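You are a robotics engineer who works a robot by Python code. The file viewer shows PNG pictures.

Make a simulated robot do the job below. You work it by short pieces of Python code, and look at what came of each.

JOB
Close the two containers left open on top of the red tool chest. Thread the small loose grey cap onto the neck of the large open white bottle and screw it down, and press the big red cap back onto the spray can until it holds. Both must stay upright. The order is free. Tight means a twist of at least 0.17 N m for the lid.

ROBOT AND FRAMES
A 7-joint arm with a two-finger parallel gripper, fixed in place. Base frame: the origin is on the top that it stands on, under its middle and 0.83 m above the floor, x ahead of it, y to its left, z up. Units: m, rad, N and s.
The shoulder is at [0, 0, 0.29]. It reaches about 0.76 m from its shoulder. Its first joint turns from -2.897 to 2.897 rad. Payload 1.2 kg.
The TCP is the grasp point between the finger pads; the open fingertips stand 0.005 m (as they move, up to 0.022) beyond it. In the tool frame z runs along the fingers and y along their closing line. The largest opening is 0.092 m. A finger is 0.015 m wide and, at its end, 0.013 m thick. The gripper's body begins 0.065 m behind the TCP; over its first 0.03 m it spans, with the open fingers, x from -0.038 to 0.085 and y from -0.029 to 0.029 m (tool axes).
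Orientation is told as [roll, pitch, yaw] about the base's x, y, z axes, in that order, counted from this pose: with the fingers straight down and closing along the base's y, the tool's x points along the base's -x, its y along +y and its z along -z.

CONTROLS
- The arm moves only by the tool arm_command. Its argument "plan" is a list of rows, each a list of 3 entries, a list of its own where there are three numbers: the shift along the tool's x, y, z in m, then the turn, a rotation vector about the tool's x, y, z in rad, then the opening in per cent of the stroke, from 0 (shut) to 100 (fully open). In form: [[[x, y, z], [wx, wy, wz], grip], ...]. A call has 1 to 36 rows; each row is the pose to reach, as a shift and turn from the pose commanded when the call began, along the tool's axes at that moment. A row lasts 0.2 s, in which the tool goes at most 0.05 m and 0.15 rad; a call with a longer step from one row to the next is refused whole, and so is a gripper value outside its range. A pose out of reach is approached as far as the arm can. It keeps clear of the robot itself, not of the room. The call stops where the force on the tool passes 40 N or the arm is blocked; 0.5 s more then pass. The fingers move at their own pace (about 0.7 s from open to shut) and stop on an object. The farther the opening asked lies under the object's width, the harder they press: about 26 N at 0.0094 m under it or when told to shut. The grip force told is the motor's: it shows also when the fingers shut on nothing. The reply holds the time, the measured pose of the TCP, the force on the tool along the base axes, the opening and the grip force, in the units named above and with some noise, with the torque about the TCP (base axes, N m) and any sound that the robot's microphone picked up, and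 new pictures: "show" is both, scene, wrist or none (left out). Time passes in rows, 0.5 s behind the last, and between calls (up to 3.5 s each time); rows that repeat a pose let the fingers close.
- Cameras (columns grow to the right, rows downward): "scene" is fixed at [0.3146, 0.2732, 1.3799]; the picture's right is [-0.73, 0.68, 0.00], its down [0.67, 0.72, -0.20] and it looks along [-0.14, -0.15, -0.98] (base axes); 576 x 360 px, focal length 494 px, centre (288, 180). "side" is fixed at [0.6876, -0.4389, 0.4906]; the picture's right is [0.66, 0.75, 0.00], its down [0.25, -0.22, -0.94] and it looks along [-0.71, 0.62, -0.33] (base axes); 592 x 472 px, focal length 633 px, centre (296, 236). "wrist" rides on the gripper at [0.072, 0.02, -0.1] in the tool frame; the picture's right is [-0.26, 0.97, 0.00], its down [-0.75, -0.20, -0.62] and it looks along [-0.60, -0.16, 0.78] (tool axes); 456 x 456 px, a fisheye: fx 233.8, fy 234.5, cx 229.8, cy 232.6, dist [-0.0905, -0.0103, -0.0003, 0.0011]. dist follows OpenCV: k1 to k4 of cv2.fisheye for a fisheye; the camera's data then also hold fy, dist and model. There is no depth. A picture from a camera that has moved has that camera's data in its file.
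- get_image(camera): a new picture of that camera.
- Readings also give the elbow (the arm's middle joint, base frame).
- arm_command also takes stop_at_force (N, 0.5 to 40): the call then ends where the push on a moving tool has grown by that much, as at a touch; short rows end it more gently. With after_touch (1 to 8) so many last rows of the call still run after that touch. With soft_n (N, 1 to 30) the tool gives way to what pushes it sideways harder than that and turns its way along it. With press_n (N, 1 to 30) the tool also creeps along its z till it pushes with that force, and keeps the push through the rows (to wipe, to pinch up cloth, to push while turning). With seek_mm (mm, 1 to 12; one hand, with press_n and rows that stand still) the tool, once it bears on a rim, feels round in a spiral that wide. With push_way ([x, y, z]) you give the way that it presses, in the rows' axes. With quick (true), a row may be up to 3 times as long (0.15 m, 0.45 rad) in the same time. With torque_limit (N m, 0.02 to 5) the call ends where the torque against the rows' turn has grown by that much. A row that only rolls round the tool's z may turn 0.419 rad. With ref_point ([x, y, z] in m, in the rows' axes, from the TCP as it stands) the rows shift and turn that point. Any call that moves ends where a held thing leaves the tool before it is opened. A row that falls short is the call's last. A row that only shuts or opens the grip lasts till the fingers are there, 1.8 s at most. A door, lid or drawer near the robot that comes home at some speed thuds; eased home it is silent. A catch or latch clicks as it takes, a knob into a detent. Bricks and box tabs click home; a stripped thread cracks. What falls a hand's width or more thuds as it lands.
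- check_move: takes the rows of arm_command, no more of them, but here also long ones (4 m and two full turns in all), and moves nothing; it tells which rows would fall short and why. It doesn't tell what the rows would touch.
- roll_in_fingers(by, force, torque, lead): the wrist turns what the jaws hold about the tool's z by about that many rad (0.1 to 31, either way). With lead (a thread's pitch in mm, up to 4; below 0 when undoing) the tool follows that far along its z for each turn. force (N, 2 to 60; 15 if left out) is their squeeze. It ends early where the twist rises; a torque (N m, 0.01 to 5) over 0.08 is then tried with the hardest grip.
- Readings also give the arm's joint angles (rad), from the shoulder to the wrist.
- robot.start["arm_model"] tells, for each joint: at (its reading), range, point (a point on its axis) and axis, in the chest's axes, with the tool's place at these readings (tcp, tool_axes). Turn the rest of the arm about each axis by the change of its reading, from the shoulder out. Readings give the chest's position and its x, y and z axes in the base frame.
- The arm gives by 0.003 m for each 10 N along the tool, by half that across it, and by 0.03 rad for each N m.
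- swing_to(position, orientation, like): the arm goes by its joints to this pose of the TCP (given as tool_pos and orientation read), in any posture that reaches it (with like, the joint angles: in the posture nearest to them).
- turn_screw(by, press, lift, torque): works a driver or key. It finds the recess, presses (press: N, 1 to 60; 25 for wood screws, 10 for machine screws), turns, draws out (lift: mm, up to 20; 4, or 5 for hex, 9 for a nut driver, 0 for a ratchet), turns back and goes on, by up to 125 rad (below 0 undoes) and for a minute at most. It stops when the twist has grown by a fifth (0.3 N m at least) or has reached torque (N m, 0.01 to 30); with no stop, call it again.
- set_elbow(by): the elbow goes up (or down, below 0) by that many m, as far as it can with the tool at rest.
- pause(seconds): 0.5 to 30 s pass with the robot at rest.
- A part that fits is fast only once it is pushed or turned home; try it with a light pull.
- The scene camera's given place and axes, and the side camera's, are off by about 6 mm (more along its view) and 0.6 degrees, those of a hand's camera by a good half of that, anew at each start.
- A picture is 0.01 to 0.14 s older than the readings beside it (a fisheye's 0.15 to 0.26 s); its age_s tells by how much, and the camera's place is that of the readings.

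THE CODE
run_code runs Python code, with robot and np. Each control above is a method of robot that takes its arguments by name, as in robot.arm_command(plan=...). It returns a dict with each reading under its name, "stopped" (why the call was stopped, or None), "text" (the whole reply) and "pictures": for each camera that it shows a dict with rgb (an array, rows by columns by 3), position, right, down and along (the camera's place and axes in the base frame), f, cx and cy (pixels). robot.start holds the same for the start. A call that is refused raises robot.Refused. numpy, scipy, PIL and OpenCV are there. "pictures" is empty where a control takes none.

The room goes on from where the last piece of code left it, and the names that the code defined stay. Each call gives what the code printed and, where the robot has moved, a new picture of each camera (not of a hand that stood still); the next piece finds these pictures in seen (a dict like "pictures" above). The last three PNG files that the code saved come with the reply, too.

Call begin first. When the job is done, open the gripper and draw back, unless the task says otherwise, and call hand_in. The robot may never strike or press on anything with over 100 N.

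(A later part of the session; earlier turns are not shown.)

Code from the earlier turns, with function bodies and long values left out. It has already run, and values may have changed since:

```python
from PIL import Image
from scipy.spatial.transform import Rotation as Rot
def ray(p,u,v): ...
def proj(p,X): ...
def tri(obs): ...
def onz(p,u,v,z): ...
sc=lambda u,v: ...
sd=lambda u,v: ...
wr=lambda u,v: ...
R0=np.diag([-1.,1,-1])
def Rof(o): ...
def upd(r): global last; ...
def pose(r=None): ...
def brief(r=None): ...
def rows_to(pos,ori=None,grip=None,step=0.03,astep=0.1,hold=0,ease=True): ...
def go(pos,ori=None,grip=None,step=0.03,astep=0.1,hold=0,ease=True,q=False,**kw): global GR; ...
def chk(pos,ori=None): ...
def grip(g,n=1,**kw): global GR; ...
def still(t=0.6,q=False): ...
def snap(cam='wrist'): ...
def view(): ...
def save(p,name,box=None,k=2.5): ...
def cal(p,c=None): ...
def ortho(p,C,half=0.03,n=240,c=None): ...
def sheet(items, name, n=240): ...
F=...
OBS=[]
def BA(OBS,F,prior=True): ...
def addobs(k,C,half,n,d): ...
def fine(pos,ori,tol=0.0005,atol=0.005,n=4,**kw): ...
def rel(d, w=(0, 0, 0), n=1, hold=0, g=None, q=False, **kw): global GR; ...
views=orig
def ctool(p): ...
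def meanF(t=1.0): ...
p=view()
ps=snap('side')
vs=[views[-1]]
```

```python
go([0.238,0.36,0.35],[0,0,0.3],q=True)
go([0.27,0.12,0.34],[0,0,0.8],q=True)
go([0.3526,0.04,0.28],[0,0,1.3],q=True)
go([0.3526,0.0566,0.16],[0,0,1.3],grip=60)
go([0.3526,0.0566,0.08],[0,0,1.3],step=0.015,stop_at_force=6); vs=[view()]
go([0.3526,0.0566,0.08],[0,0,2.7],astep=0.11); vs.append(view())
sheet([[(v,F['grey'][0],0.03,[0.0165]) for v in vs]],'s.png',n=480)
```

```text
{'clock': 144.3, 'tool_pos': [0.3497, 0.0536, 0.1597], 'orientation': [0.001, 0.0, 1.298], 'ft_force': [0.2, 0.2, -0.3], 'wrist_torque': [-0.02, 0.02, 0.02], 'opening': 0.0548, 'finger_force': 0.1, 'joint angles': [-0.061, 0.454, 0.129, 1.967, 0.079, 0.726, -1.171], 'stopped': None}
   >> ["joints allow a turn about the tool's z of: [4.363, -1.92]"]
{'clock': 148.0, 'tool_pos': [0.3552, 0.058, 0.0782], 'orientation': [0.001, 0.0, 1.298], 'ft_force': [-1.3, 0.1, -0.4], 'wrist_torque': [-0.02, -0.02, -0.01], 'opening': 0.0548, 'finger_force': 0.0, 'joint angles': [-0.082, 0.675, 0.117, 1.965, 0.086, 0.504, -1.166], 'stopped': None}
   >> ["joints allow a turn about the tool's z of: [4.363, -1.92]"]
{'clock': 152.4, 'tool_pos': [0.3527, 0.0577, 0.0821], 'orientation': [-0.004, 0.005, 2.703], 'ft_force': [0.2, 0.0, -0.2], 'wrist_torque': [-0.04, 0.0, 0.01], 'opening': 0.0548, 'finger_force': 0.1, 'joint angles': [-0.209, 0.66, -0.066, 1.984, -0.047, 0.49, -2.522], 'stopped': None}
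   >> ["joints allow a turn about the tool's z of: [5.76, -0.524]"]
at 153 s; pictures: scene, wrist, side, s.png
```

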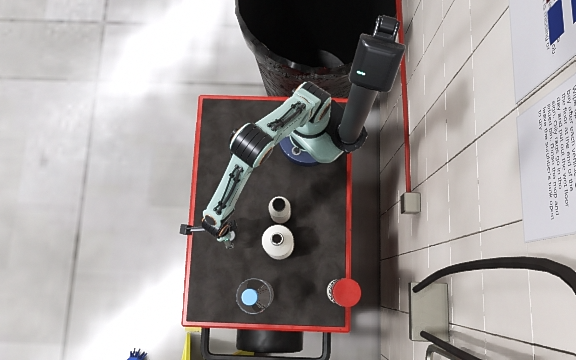

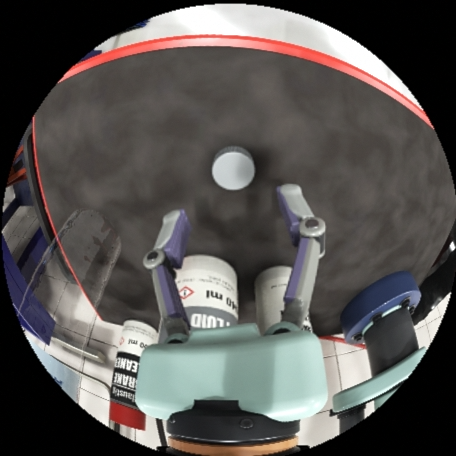

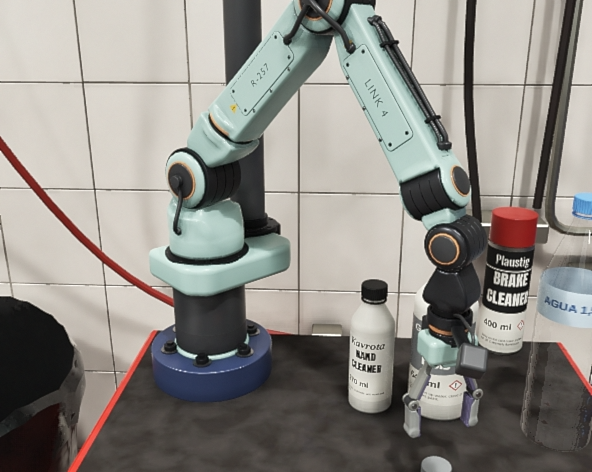

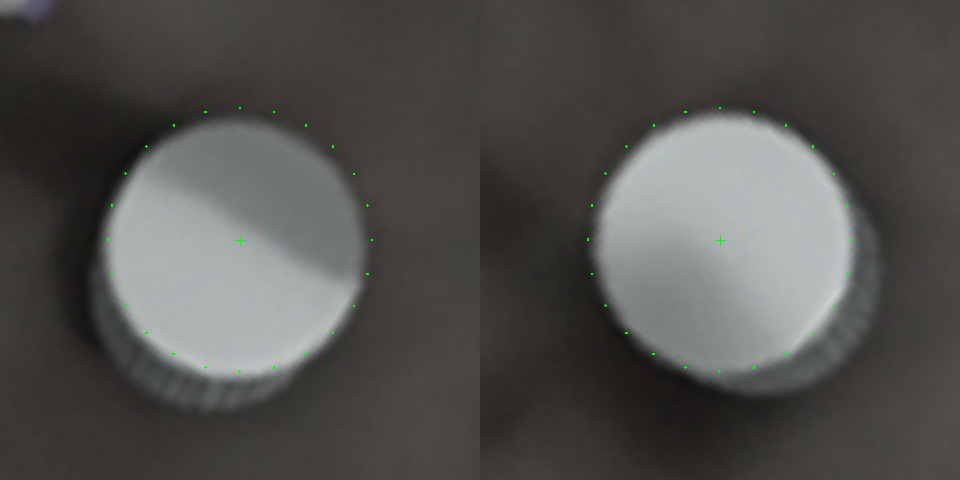

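```python
n=len(views)
addobs('grey',F['grey'][0],0.03,480,{n-2:(235,247),n-1:(244,243)})
CAL=BA(OBS,F)
G=F['grey'][0]
go([G[0],G[1],0.045],[0,0,2.7],step=0.012,stop_at_force=5)
go([G[0],G[1],0.027],[0,0,2.7],step=0.004,stop_at_force=4)
p=view(); t,R=ctool(p); print(t,Rot.from_matrix(R@R0).as_euler('xyz'))
sheet([[(p,G,0.04,[0.0163]),(p,np.r_[(t+R@np.array([0,0.0012,0.006]))[:2],G[2]],0.04,[0.0163])]],'s.png',n=600)
```

```text
cal [-0.0008  0.0006  0.0002 -0.0031 -0.0012 -0.0053] [0.0002 0.0019 0.0024 0.0013 0.001  0.0012] rms px 0.49148065853264755
black [0.2068 0.1086 0.175 ] [0.0003 0.0004 0.0032]
grey [0.3526 0.0565 0.0188] [0.0002 0.0002 0.0031]
neck [0.2693 0.1714 0.2117] [0.0002 0.0003 0.0032]
noz [0.2373 0.3747 0.2041] [0.0002 0.0002 0.0031]
red [ 0.2332 -0.049   0.0454] [0.0003 0.0003 0.0031]
ring [0.2381 0.3746 0.1776] [0.0002 0.0002 0.0032]
{'clock': 154.9, 'tool_pos': [0.3525, 0.0569, 0.0447], 'orientation': [0.003, 0.001, 2.702], 'ft_force': [0.4, -0.2, -0.4], 'wrist_torque': [-0.01, 0.0, 0.0], 'opening': 0.0548, 'finger_force': 0.0, 'joint angles': [-0.209, 0.771, -0.066, 1.967, -0.045, 0.405, -2.524], 'stopped': None}
   >> ["joints allow a turn about the tool's z of: [5.76, -0.524]"]
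{'clock': 156.6, 'tool_pos': [0.353, 0.0562, 0.0264], 'orientation': [0.005, 0.001, 2.702], 'ft_force': [0.3, 0.4, 0.6], 'wrist_torque': [-0.01, -0.02, 0.03], 'opening': 0.0548, 'finger_force': 0.1, 'joint angles': [-0.209, 0.827, -0.066, 1.953, -0.047, 0.365, -2.522], 'stopped': None}
   >> ["joints allow a turn about the tool's z of: [5.76, -0.524]"]
[0.3512 0.0581 0.0267] [0.0038 0.0004 2.7029]
at 157 s; pictures: scene, wrist, side, s.png
```

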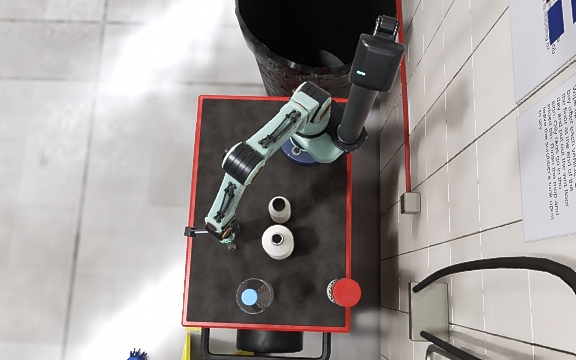

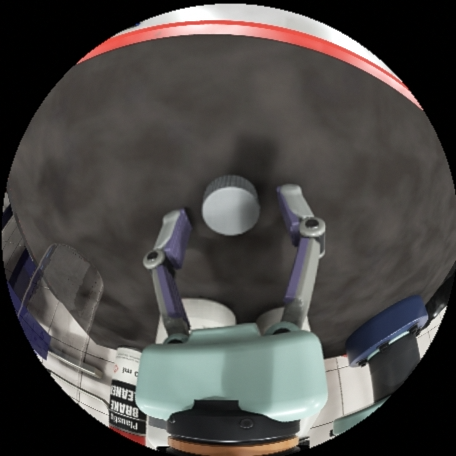

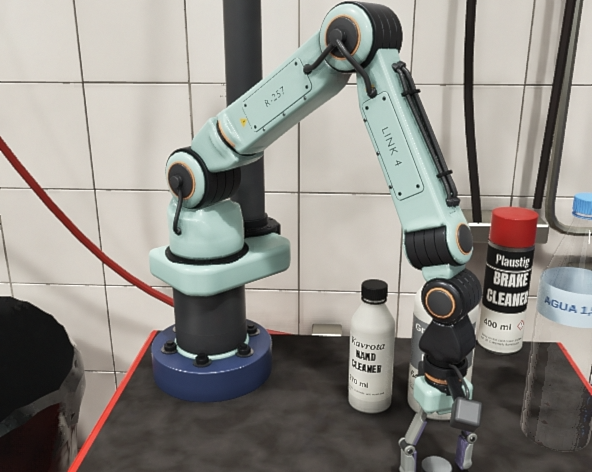

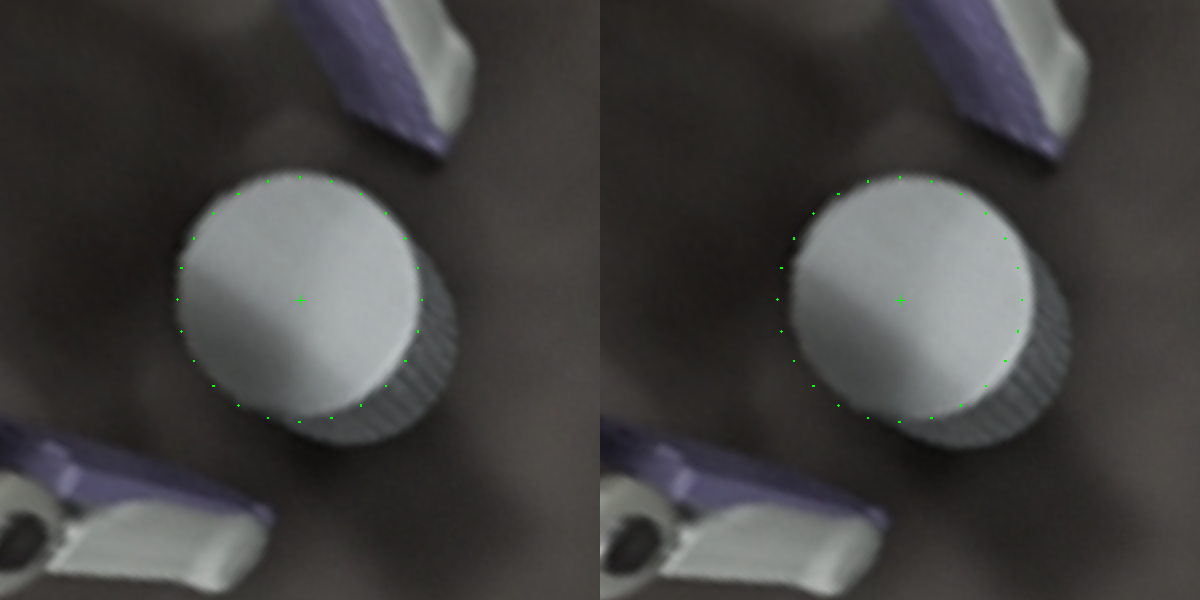

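```python
rel([0.0012,0.0,-0.002],n=2,hold=2)
p=view(); t,R=ctool(p); print(t,Rot.from_matrix(R@R0).as_euler('xyz'))
sheet([[(p,G,0.04,[0.0163]),(p,np.r_[(t+R@np.array([0,0.0012,0.006]))[:2],G[2]],0.04,[0.0163])]],'s.png',n=600)
```

```text
{'clock': 158.0, 'tool_pos': [0.3531, 0.0575, 0.0239], 'orientation': [0.005, 0.001, 2.702], 'ft_force': [-0.2, 0.2, -0.6], 'wrist_torque': [0.0, -0.04, -0.01], 'opening': 0.0548, 'finger_force': 0.1, 'joint angles': [-0.208, 0.836, -0.066, 1.944, -0.049, 0.363, -2.522], 'stopped': None}
   >> ['mean force: [-0.08, 0.14, 0.29]', "joints allow a turn about the tool's z of: [5.76, -0.524]"]
[0.3529 0.0575 0.0239] [0.0044 0.0013 2.7017]
at 159 s; pictures: scene, wrist, side, s.png
```

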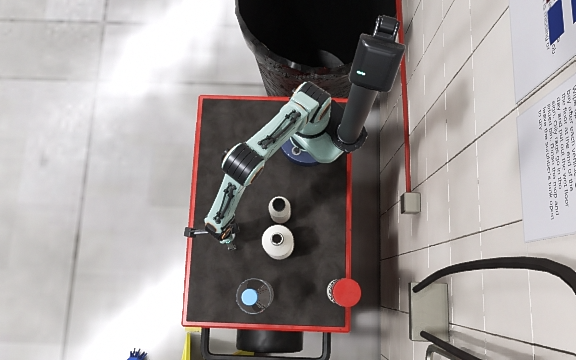

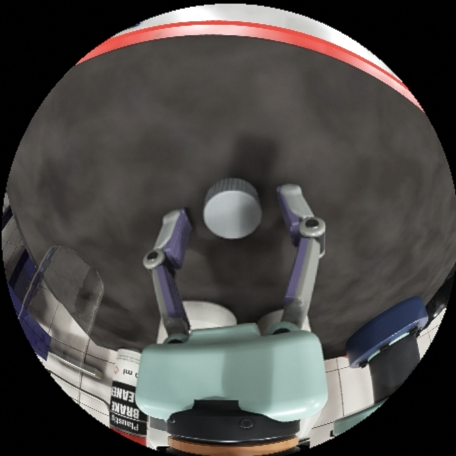

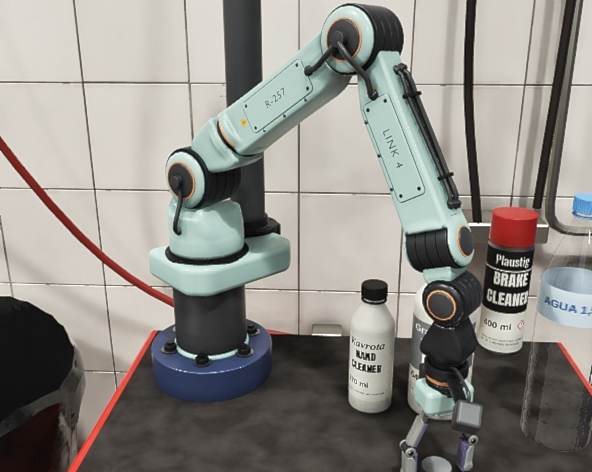

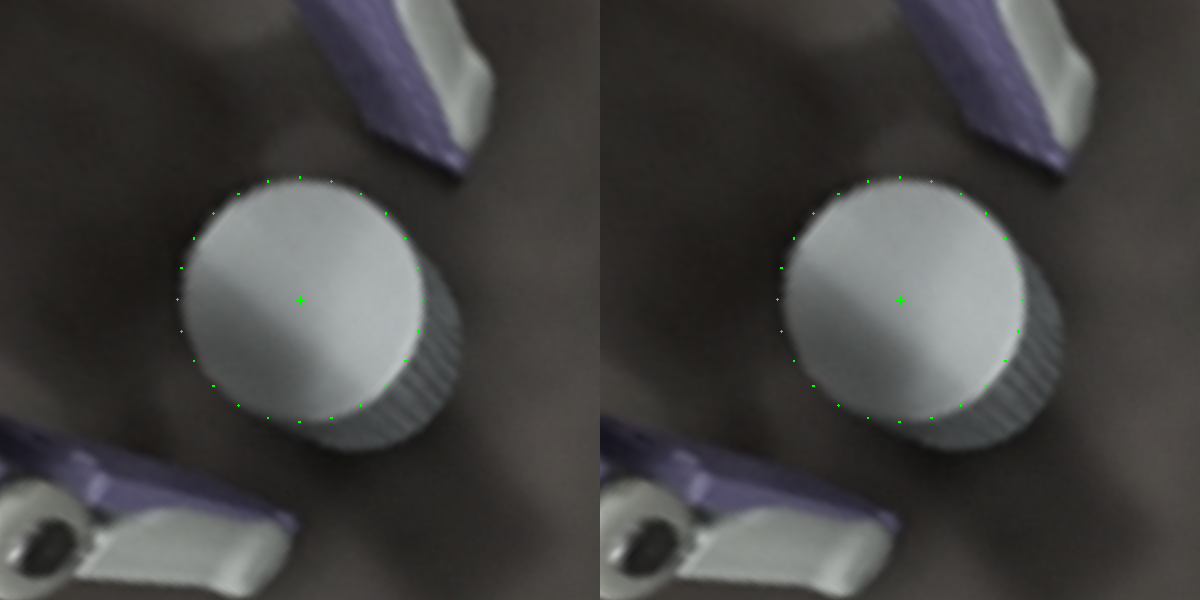

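```python
grip(42); grip(20,3)
pg=view(); tg_,Rg=ctool(pg); print(tg_)
rel([0,0,0.08],n=8,hold=1)
p=view(); t,R=ctool(p)
CT=np.array([0,0.0012,0.0051])
sheet([[(pg,tg_+Rg@CT,0.04,[0.0163]),(p,t+R@CT,0.04,[0.0163]),(p,t+R@(CT+[0,0,0.017]),0.04,[0.0163])]],'s.png',n=500)
ps=snap('side'); save(ps,'side.png',(390,320,500,450),8)
```

```text
{'clock': 159.3, 'tool_pos': [0.3531, 0.0575, 0.0238], 'orientation': [0.005, 0.001, 2.702], 'ft_force': [1.3, -0.3, 0.3], 'wrist_torque': [0.0, -0.01, 0.0], 'opening': 0.0386, 'finger_force': 0.1, 'joint angles': [-0.208, 0.836, -0.066, 1.944, -0.049, 0.363, -2.522], 'stopped': None}
   >> ['mean force: [-0.13, -0.31, -0.11]', "joints allow a turn about the tool's z of: [5.76, -0.524]"]
{'clock': 160.5, 'tool_pos': [0.3531, 0.0575, 0.0239], 'orientation': [0.005, 0.001, 2.702], 'ft_force': [-1.0, -0.4, 0.7], 'wrist_torque': [0.03, 0.02, 0.03], 'opening': 0.0324, 'finger_force': 25.7, 'joint angles': [-0.208, 0.836, -0.066, 1.944, -0.049, 0.363, -2.522], 'stopped': None}
   >> ['mean force: [-0.05, 0.0, 0.03]', "joints allow a turn about the tool's z of: [5.76, -0.524]"]
[0.3529 0.0575 0.0239]
{'clock': 163.2, 'tool_pos': [0.3531, 0.0555, 0.1036], 'orientation': [0.005, 0.001, 2.702], 'ft_force': [0.4, 0.3, -0.6], 'wrist_torque': [0.0, 0.0, -0.02], 'opening': 0.0324, 'finger_force': 26.3, 'joint angles': [-0.216, 0.6, -0.082, 1.979, -0.049, 0.565, -2.527], 'stopped': None}
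   >> ["joints allow a turn about the tool's z of: [5.76, -0.524]"]
at 164 s; pictures: scene, wrist, side, s.png, side.png
```

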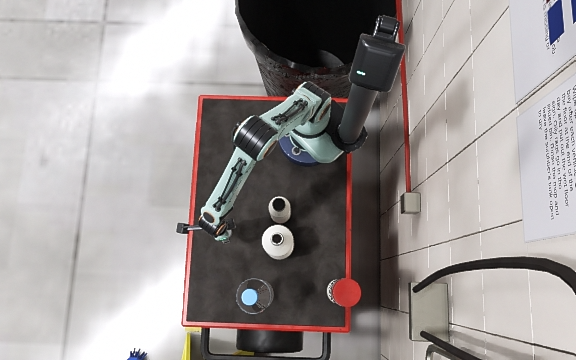

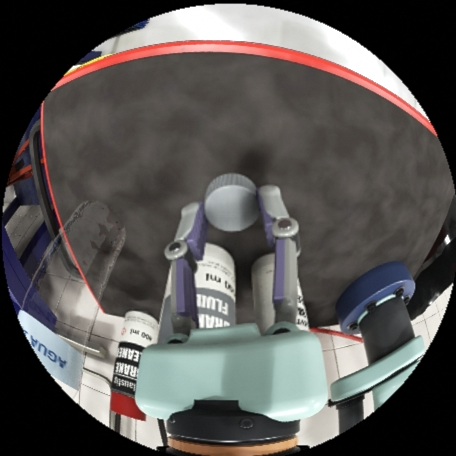

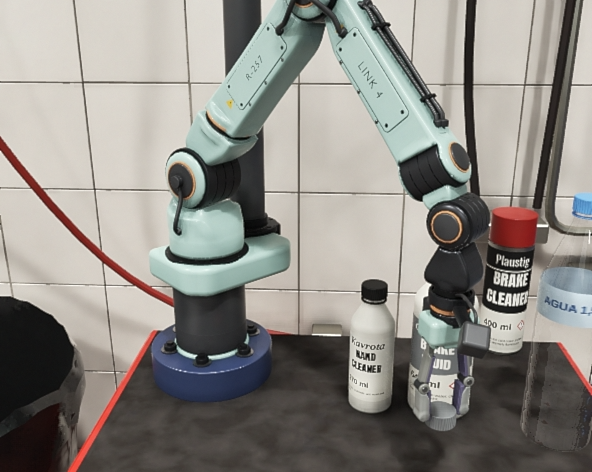

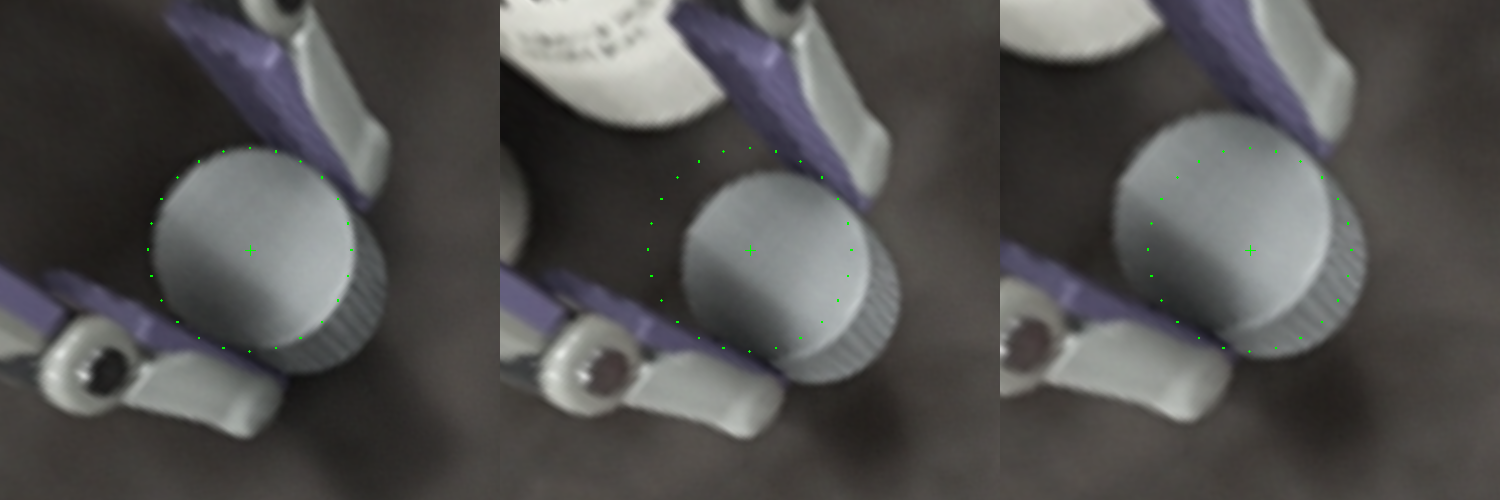

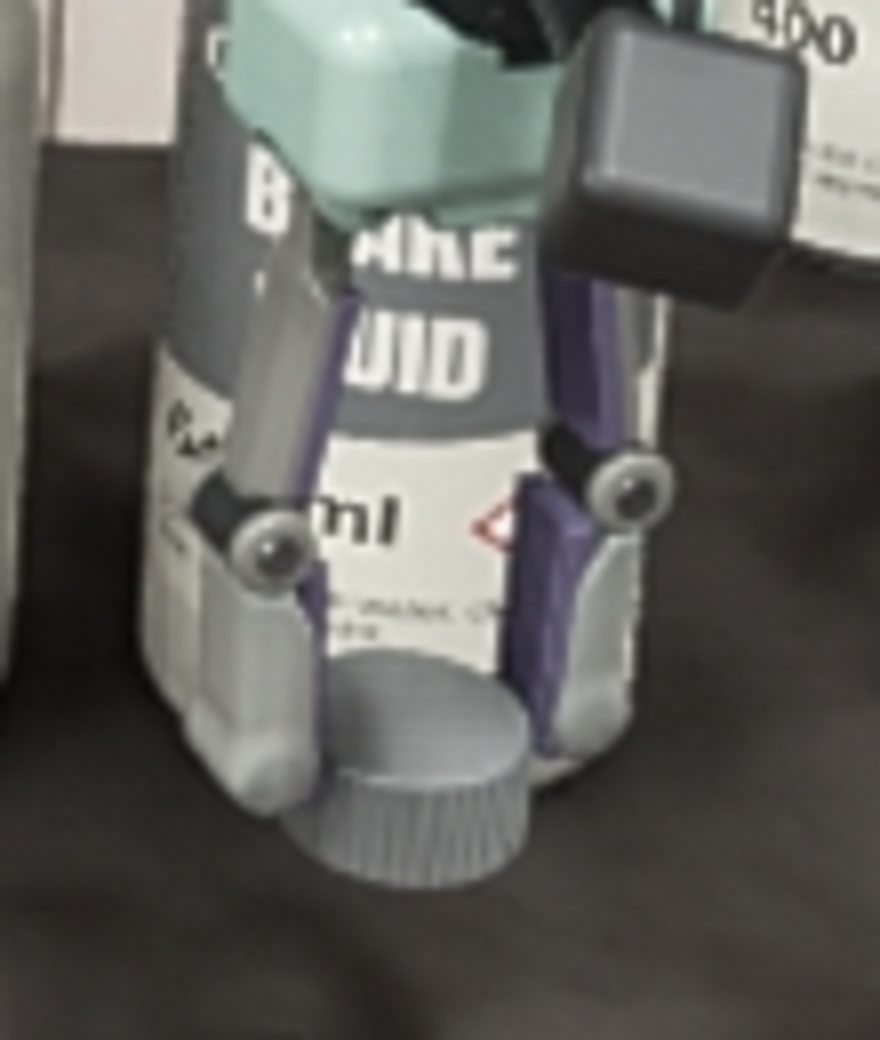

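```python
p1=snap('wrist')
rel([0,0,-0.06],n=6,hold=1)
p2=view()
Image.fromarray(np.hstack([x['rgb'][160:260,170:300] for x in (pg,p1,p2)])).resize((1560,400),Image.BICUBIC).save('s.png')
t,R=ctool(p2);print(t)
sheet([[(p2,t+R@(CT+[0,0,dz]),0.03,[0.0163]) for dz in (0.004,0.007,0.010)]],'s2.png',n=500)
ps=snap('side'); save(ps,'side.png',(385,380,495,472),8)
```

```text
{'clock': 165.5, 'tool_pos': [0.3539, 0.0569, 0.0464], 'orientation': [0.003, 0.001, 2.704], 'ft_force': [0.2, -0.9, -0.1], 'wrist_torque': [0.01, 0.0, 0.01], 'opening': 0.0324, 'finger_force': 26.5, 'joint angles': [-0.215, 0.773, -0.077, 1.962, -0.054, 0.408, -2.52], 'stopped': None}
   >> ["joints allow a turn about the tool's z of: [5.76, -0.524]"]
[0.3534 0.0584 0.0456]
at 166 s; pictures: scene, wrist, side, s.png, s2.png, side.png
```

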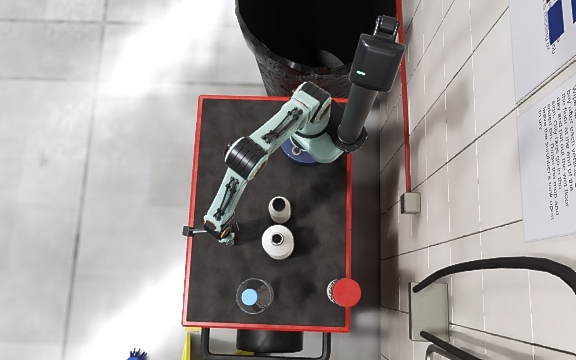

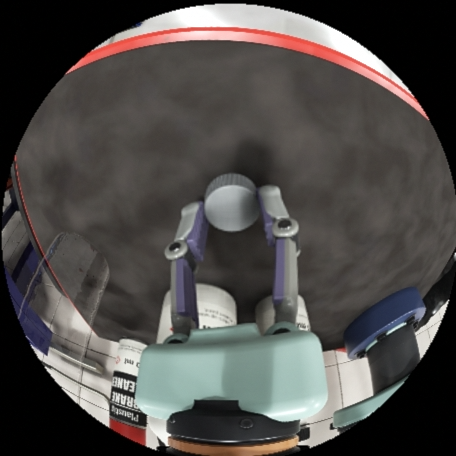

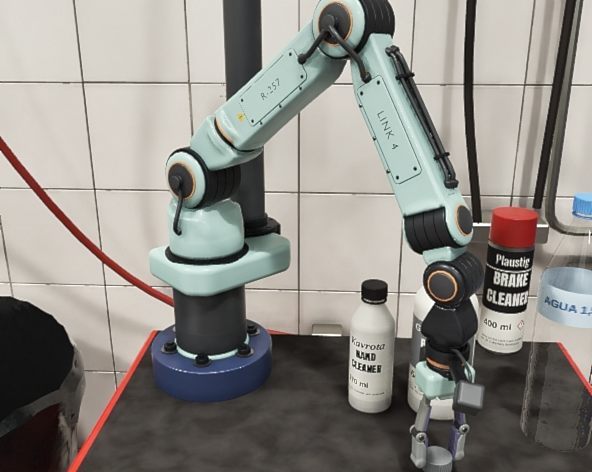

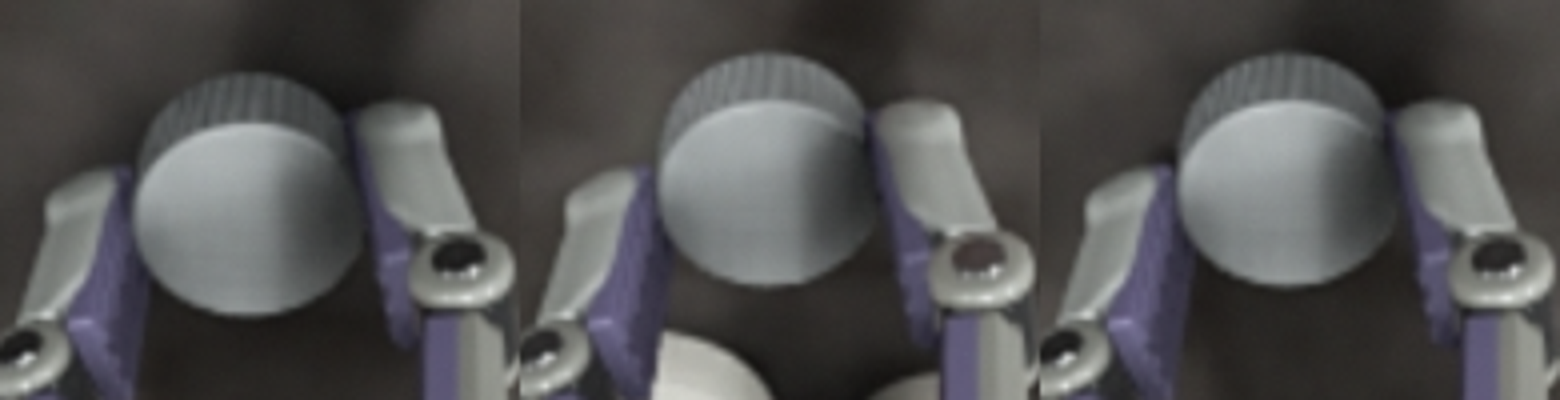

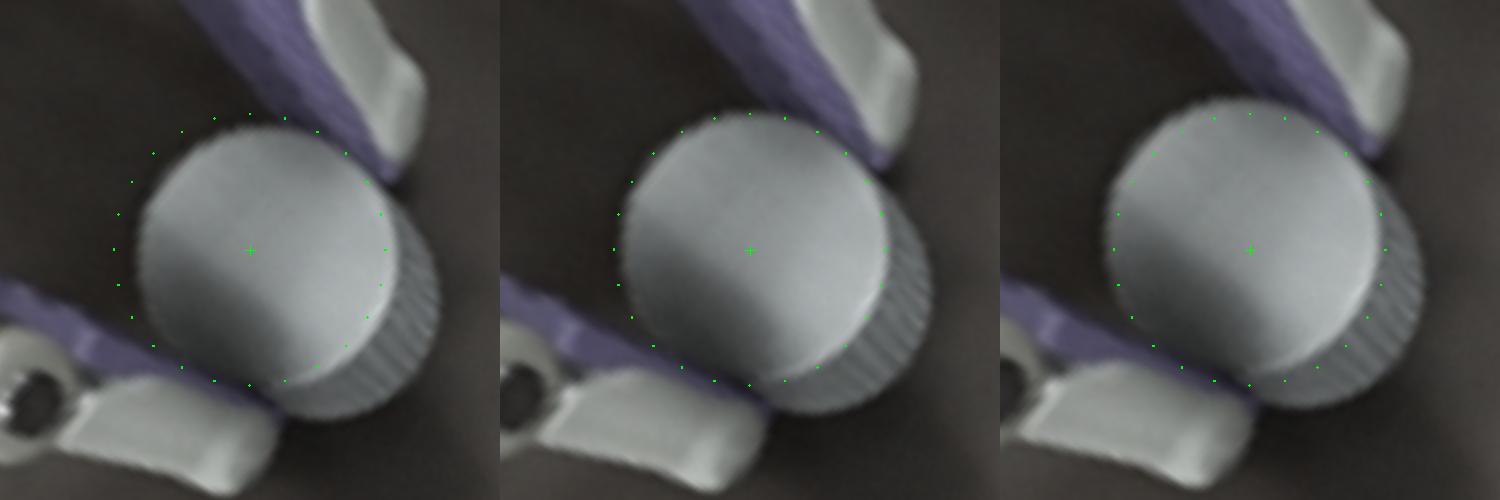

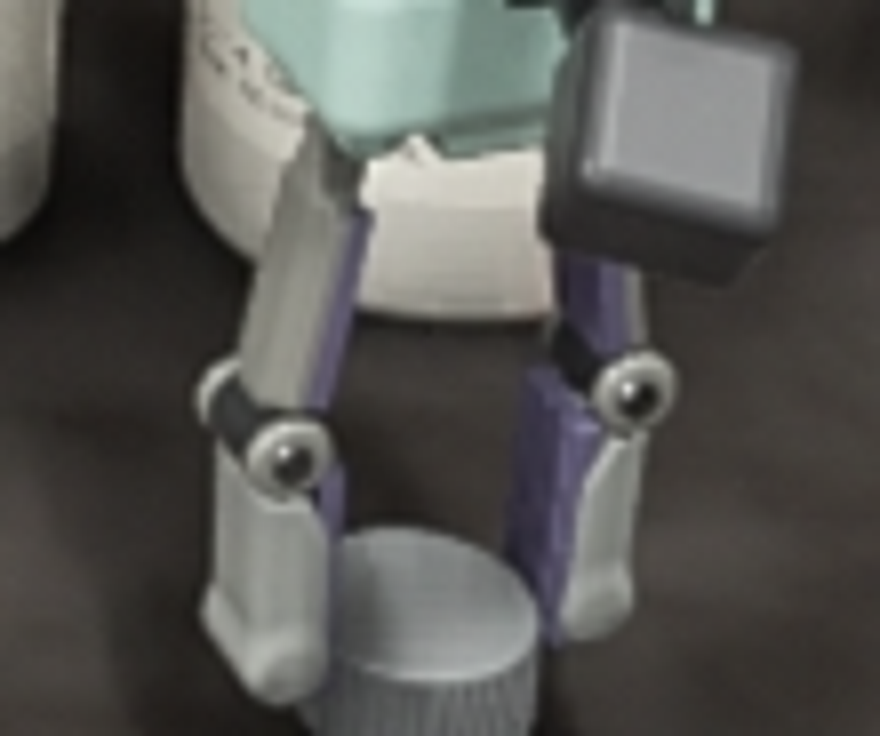

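```python
rel([0,0,-0.009],n=3,hold=1,q=True)
rel([0,0,-0.012],n=16,stop_at_force=3)
still(0.6)
grip(42); grip(55)
p=view(); t,R=ctool(p); print(t)
sheet([[(p,G,0.04,[0.0163]),(p,np.r_[(t+R@np.array([0,0.0012,0.006]))[:2],G[2]],0.04,[0.0163])]],'s.png',n=600)
```

```text
{'clock': 169.2, 'tool_pos': [0.354, 0.0581, 0.0313], 'orientation': [0.005, -0.001, 2.702], 'ft_force': [-0.2, -1.0, 0.1], 'wrist_torque': [0.0, 0.0, 0.01], 'opening': 0.0324, 'finger_force': 25.6, 'joint angles': [-0.215, 0.813, -0.075, 1.953, -0.054, 0.377, -2.52], 'stopped': "stopped in row 9: the force on the tool changed by as much as was asked; the commanded pose now lies on the row's line, as far along as the tool got"}
   >> ["joints allow a turn about the tool's z of: [5.76, -0.524]", "stopped in row 9: the force on the tool changed by as much as was asked; the commanded pose now lies on the row's line, as far along as the tool got"]
{'clock': 169.8, 'tool_pos': [0.3543, 0.0571, 0.0307], 'orientation': [0.005, -0.001, 2.704], 'ft_force': [0.7, -0.8, 0.8], 'wrist_torque': [0.01, 0.0, -0.02], 'opening': 0.0324, 'finger_force': 25.7, 'joint angles': [-0.213, 0.815, -0.077, 1.951, -0.056, 0.379, -2.522], 'stopped': None}
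   >> ['mean force: [-0.3, 0.37, 0.65]']
{'clock': 170.6, 'tool_pos': [0.3543, 0.057, 0.0306], 'orientation': [0.005, 0.001, 2.702], 'ft_force': [-1.0, 0.1, -0.4], 'wrist_torque': [0.02, 0.03, -0.02], 'opening': 0.0385, 'finger_force': 0.0, 'joint angles': [-0.213, 0.815, -0.077, 1.951, -0.056, 0.379, -2.522], 'stopped': None}
   >> ['mean force: [0.16, -0.02, 0.06]', "joints allow a turn about the tool's z of: [5.76, -0.524]"]
{'clock': 171.4, 'tool_pos': [0.3543, 0.057, 0.0306], 'orientation': [0.005, 0.001, 2.702], 'ft_force': [-0.4, 0.3, -0.6], 'wrist_torque': [-0.02, -0.03, -0.04], 'opening': 0.0504, 'finger_force': 0.1, 'joint angles': [-0.213, 0.815, -0.077, 1.951, -0.056, 0.379, -2.522], 'stopped': None}
   >> ['mean force: [0.06, 0.05, 0.19]', "joints allow a turn about the tool's z of: [5.76, -0.524]"]
[0.3534 0.0567 0.0307]
at 172 s; pictures: scene, wrist, side, s.png
```

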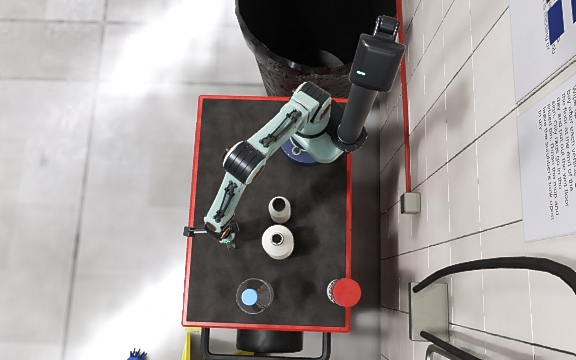

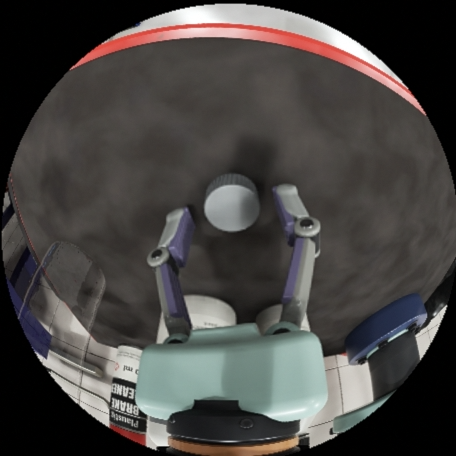

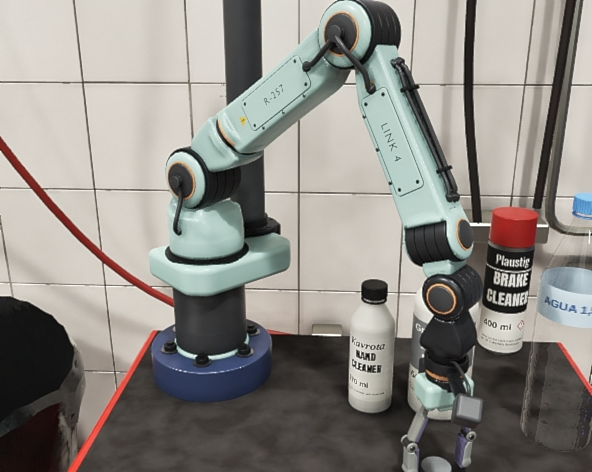

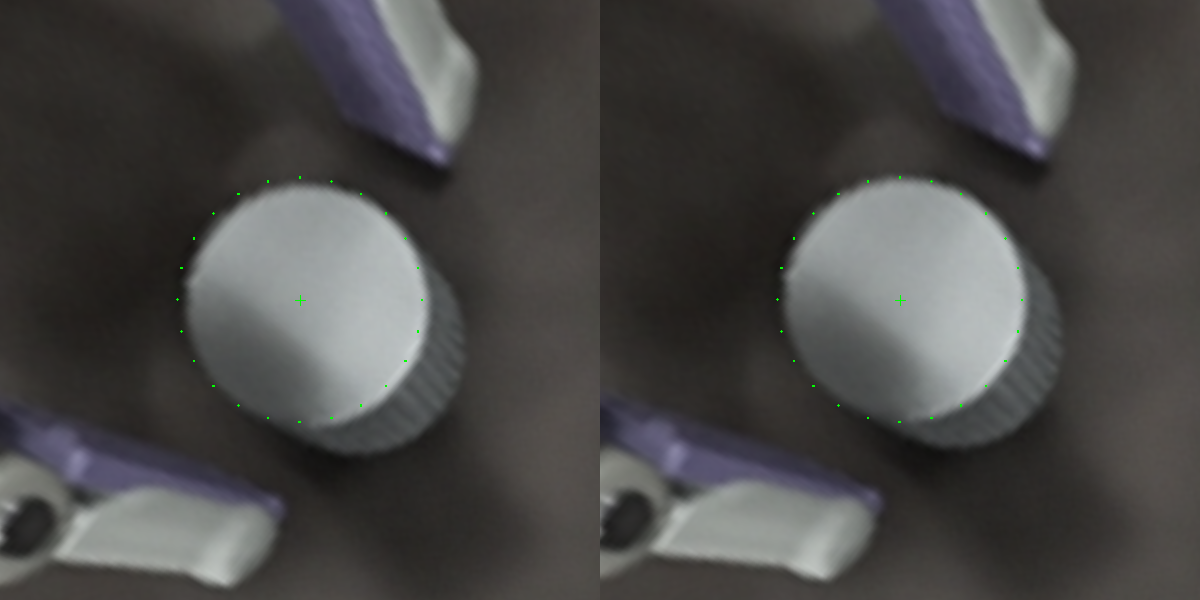

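```python
rel([0.0003,0,-0.0074],n=5,hold=2,stop_at_force=4)
grip(42); grip(0,4)
pg=view(); tg_,Rg=ctool(pg); print(tg_)
rel([0,0,0.008],n=8,hold=1); p1=view()
rel([0,0,0.03],n=8,hold=1); p2=view()
Image.fromarray(np.hstack([x['rgb'][160:260,170:300] for x in (pg,p1,p2)])).resize((1560,400),Image.BICUBIC).save('s.png')
ps=snap('side'); save(ps,'side.png',(385,370,495,472),8)
```

```text
{'clock': 173.5, 'tool_pos': [0.3531, 0.0575, 0.0242], 'orientation': [0.005, -0.001, 2.702], 'ft_force': [-0.6, 0.3, -0.6], 'wrist_torque': [0.03, -0.03, 0.02], 'opening': 0.0504, 'finger_force': 0.0, 'joint angles': [-0.215, 0.84, -0.075, 1.943, -0.056, 0.361, -2.519], 'stopped': None}
   >> ['mean force: [-0.33, -0.36, -0.35]', "joints allow a turn about the tool's z of: [5.76, -0.524]"]
{'clock': 174.3, 'tool_pos': [0.3531, 0.0575, 0.0242], 'orientation': [0.005, -0.001, 2.702], 'ft_force': [0.2, 0.3, -0.6], 'wrist_torque': [-0.04, 0.01, -0.03], 'opening': 0.0385, 'finger_force': 0.1, 'joint angles': [-0.215, 0.84, -0.075, 1.943, -0.056, 0.361, -2.519], 'stopped': None}
   >> ['mean force: [-0.02, 0.0, -0.22]', "joints allow a turn about the tool's z of: [5.76, -0.524]"]
{'clock': 175.7, 'tool_pos': [0.353, 0.0575, 0.0243], 'orientation': [0.005, -0.001, 2.702], 'ft_force': [-0.4, -0.8, 1.1], 'wrist_torque': [-0.02, 0.02, -0.01], 'opening': 0.0323, 'finger_force': 26.0, 'joint angles': [-0.215, 0.84, -0.075, 1.943, -0.056, 0.361, -2.519], 'stopped': None}
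   >> ['mean force: [-0.22, -0.04, 0.34]', "joints allow a turn about the tool's z of: [5.76, -0.524]"]
[0.3534 0.0579 0.0239]
{'clock': 178.2, 'tool_pos': [0.3537, 0.0562, 0.0319], 'orientation': [0.005, -0.001, 2.702], 'ft_force': [-0.1, 0.2, -0.2], 'wrist_torque': [-0.01, 0.02, -0.01], 'opening': 0.0323, 'finger_force': 25.5, 'joint angles': [-0.215, 0.813, -0.079, 1.95, -0.056, 0.38, -2.52], 'stopped': None}
   >> ["joints allow a turn about the tool's z of: [5.76, -0.524]"]
{'clock': 180.7, 'tool_pos': [0.3521, 0.0549, 0.0614], 'orientation': [0.005, -0.001, 2.702], 'ft_force': [0.7, 0.3, -0.6], 'wrist_torque': [0.02, 0.01, 0.01], 'opening': 0.0323, 'finger_force': 25.3, 'joint angles': [-0.218, 0.723, -0.084, 1.972, -0.058, 0.45, -2.524], 'stopped': None}
   >> ["joints allow a turn about the tool's z of: [5.76, -0.524]"]
at 181 s; pictures: scene, wrist, side, s.png, side.png
```

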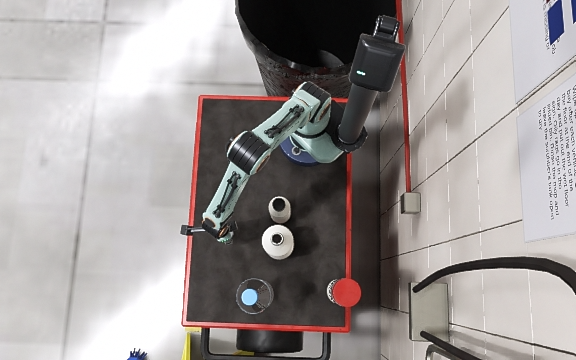

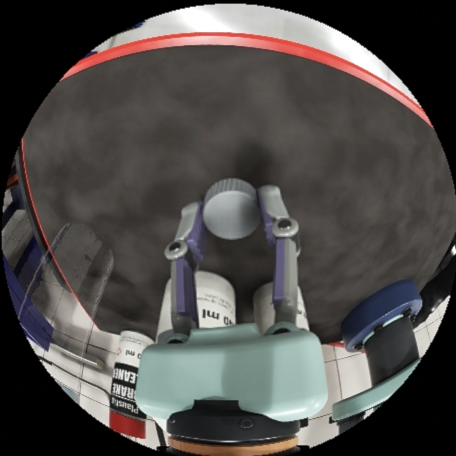

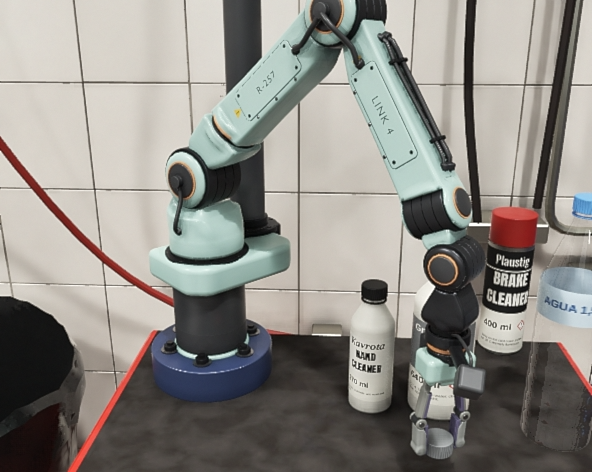

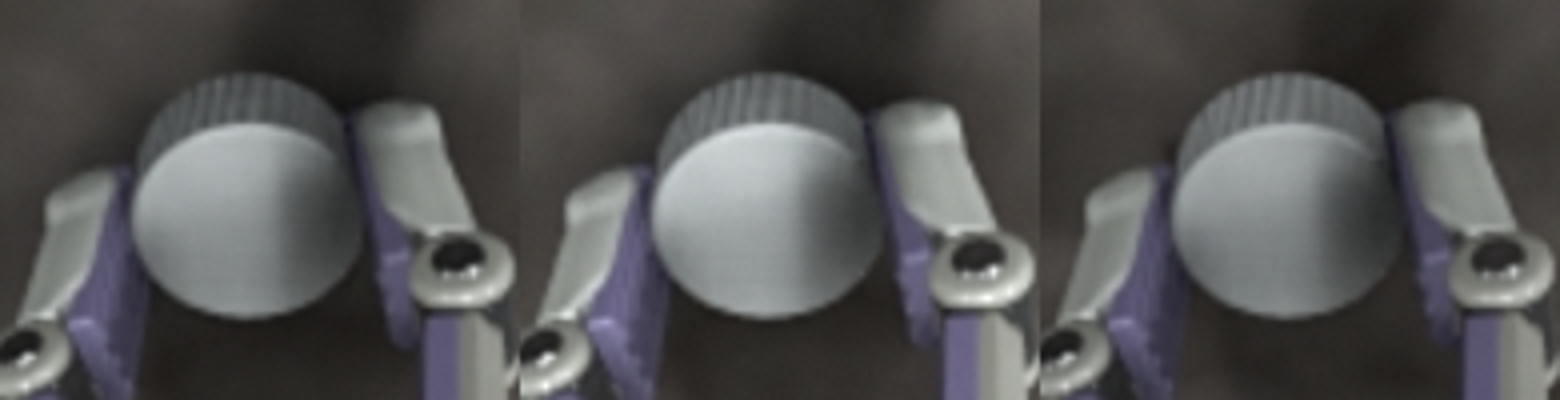

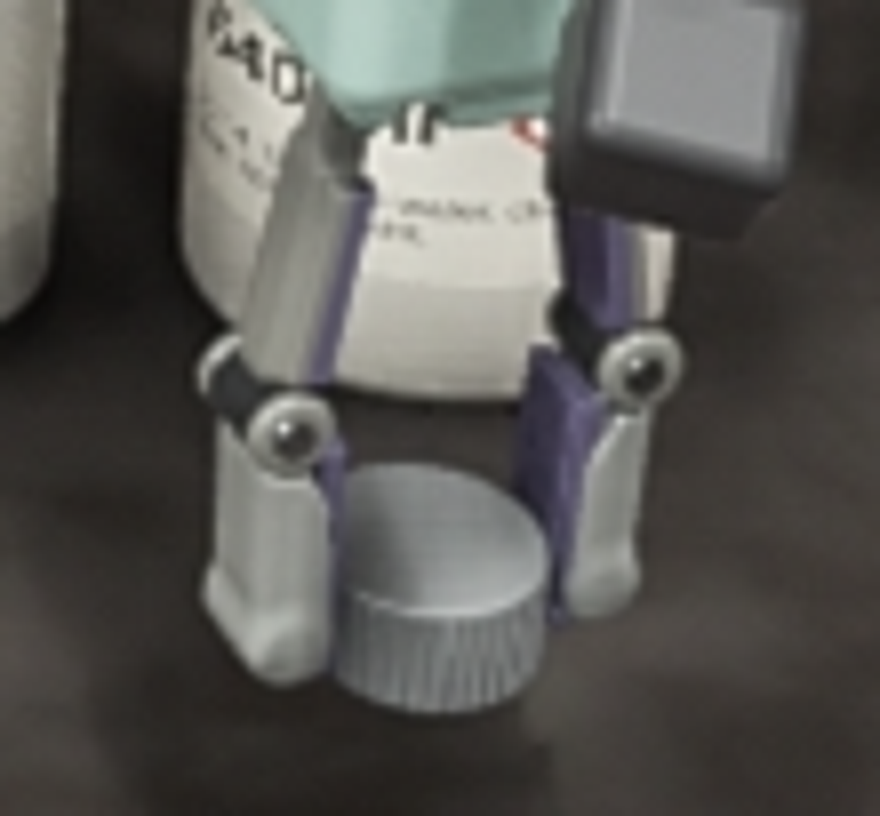

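```python
N=F['neck'][0]
go([0.352,0.056,0.28],[0,0,2.7],step=0.02,q=True)
go([N[0],N[1],0.28],[0,0,2.8],step=0.02,q=True)
go([N[0],N[1],0.25],[0,0,2.8],step=0.008,hold=2,stop_at_force=3)
p=view(); t,R=ctool(p); print(t,Rot.from_matrix(R@R0).as_euler('xyz'))
sheet([[(p,N,0.03,[0.0132]),(p,t+R@CT,0.03,[0.0163]),(p,t+R@(CT+[0,0,0.017]),0.03,[0.0165])]],'s.png',n=500)
ps=snap('side'); save(ps,'side.png',(405,195,495,295),10)
```

```text
{'clock': 189.1, 'tool_pos': [0.2694, 0.1726, 0.2502], 'orientation': [0.004, 0.0, 2.803], 'ft_force': [0.4, 0.5, 0.3], 'wrist_torque': [-0.01, 0.02, 0.01], 'opening': 0.0323, 'finger_force': 26.2, 'joint angles': [-0.483, 0.171, 0.101, 1.984, 0.035, 0.99, -2.25], 'stopped': None}
   >> ['mean force: [-0.09, -0.13, -0.39]', "joints allow a turn about the tool's z of: [5.236, -0.698]"]
[0.2691 0.1718 0.2512] [0.0043 0.0011 2.8046]
at 190 s; pictures: scene, wrist, side, s.png, side.png
```

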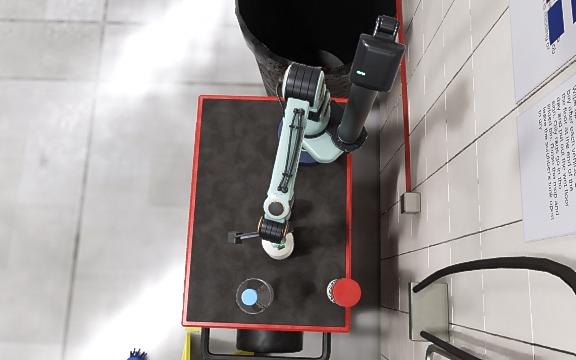

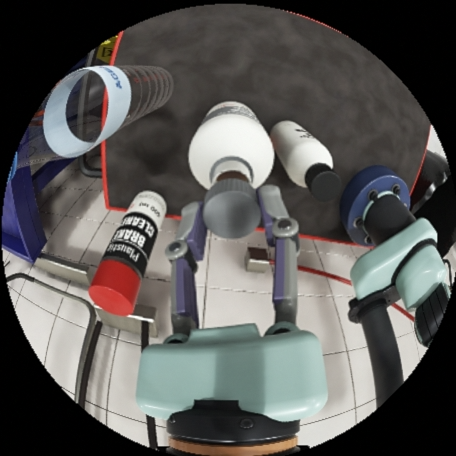

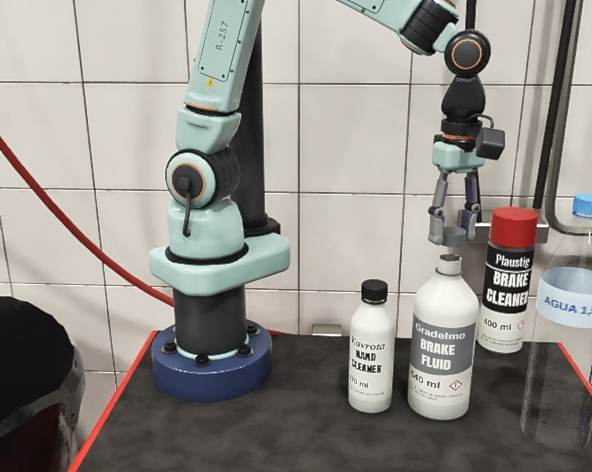

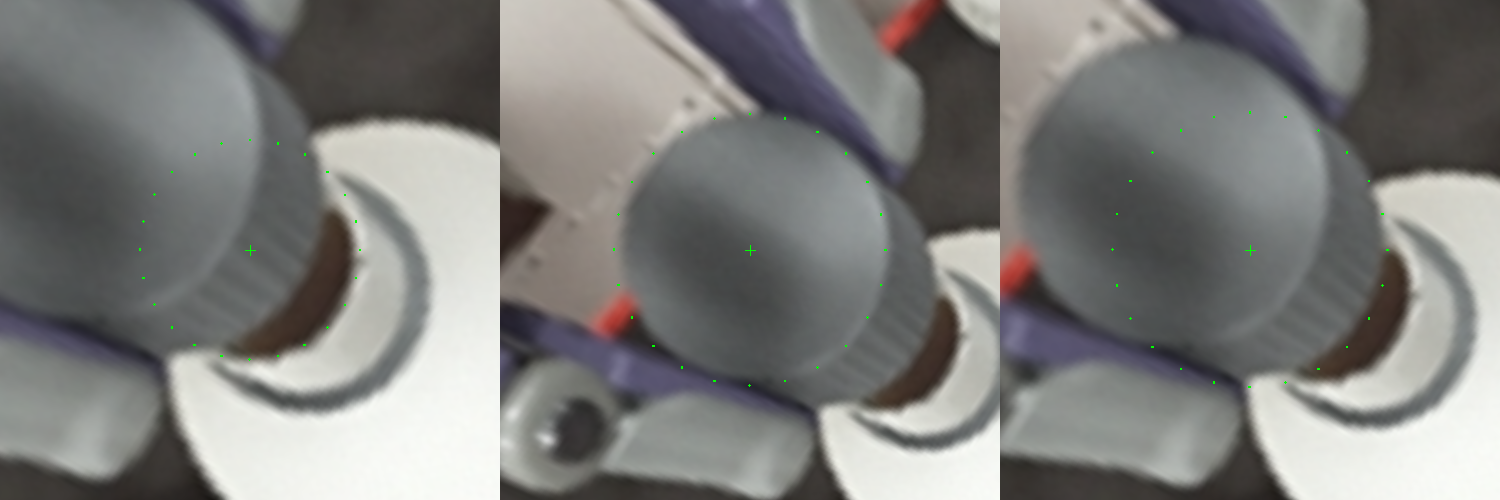

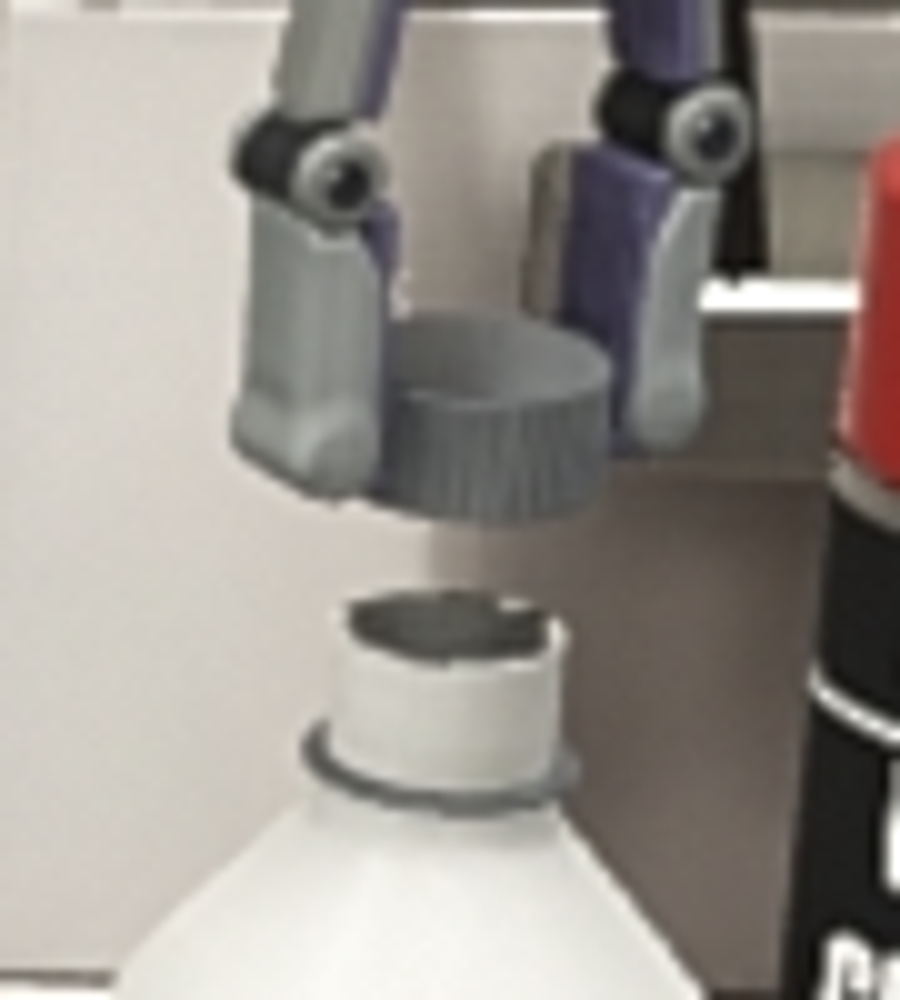

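```python
rel([0.0003,0.0003,-0.013],n=8,hold=2,stop_at_force=2.5)
p=view(); t,R=ctool(p); print(t,Rot.from_matrix(R@R0).as_euler('xyz'),'cap xy',t+R@CT)
RING=np.r_[N[:2],0.194]
sheet([[(p,RING,0.03,[0.016]),(p,t+R@CT,0.03,[0.0163]),(p,t+R@(CT+[0,0,0.017]),0.03,[0.0165])]],'s.png',n=500)
ps=snap('side'); save(ps,'side.png',(405,195,495,295),10)
save(p,'w.png',(180,130,290,250),8)
```

```text
{'clock': 191.8, 'tool_pos': [0.2709, 0.1722, 0.2365], 'orientation': [0.004, 0.0, 2.803], 'ft_force': [-0.3, -0.5, 0.5], 'wrist_torque': [0.0, 0.01, 0.0], 'opening': 0.0323, 'finger_force': 26.1, 'joint angles': [-0.483, 0.197, 0.099, 2.005, 0.037, 0.942, -2.251], 'stopped': None}
   >> ['mean force: [0.05, 0.35, -0.36]', "joints allow a turn about the tool's z of: [5.236, -0.698]"]
[0.2703 0.173  0.2369] [ 0.0036 -0.0003  2.8018] cap xy [0.2699 0.1719 0.2318]
at 192 s; pictures: scene, wrist, side, s.png, side.png, w.png
```

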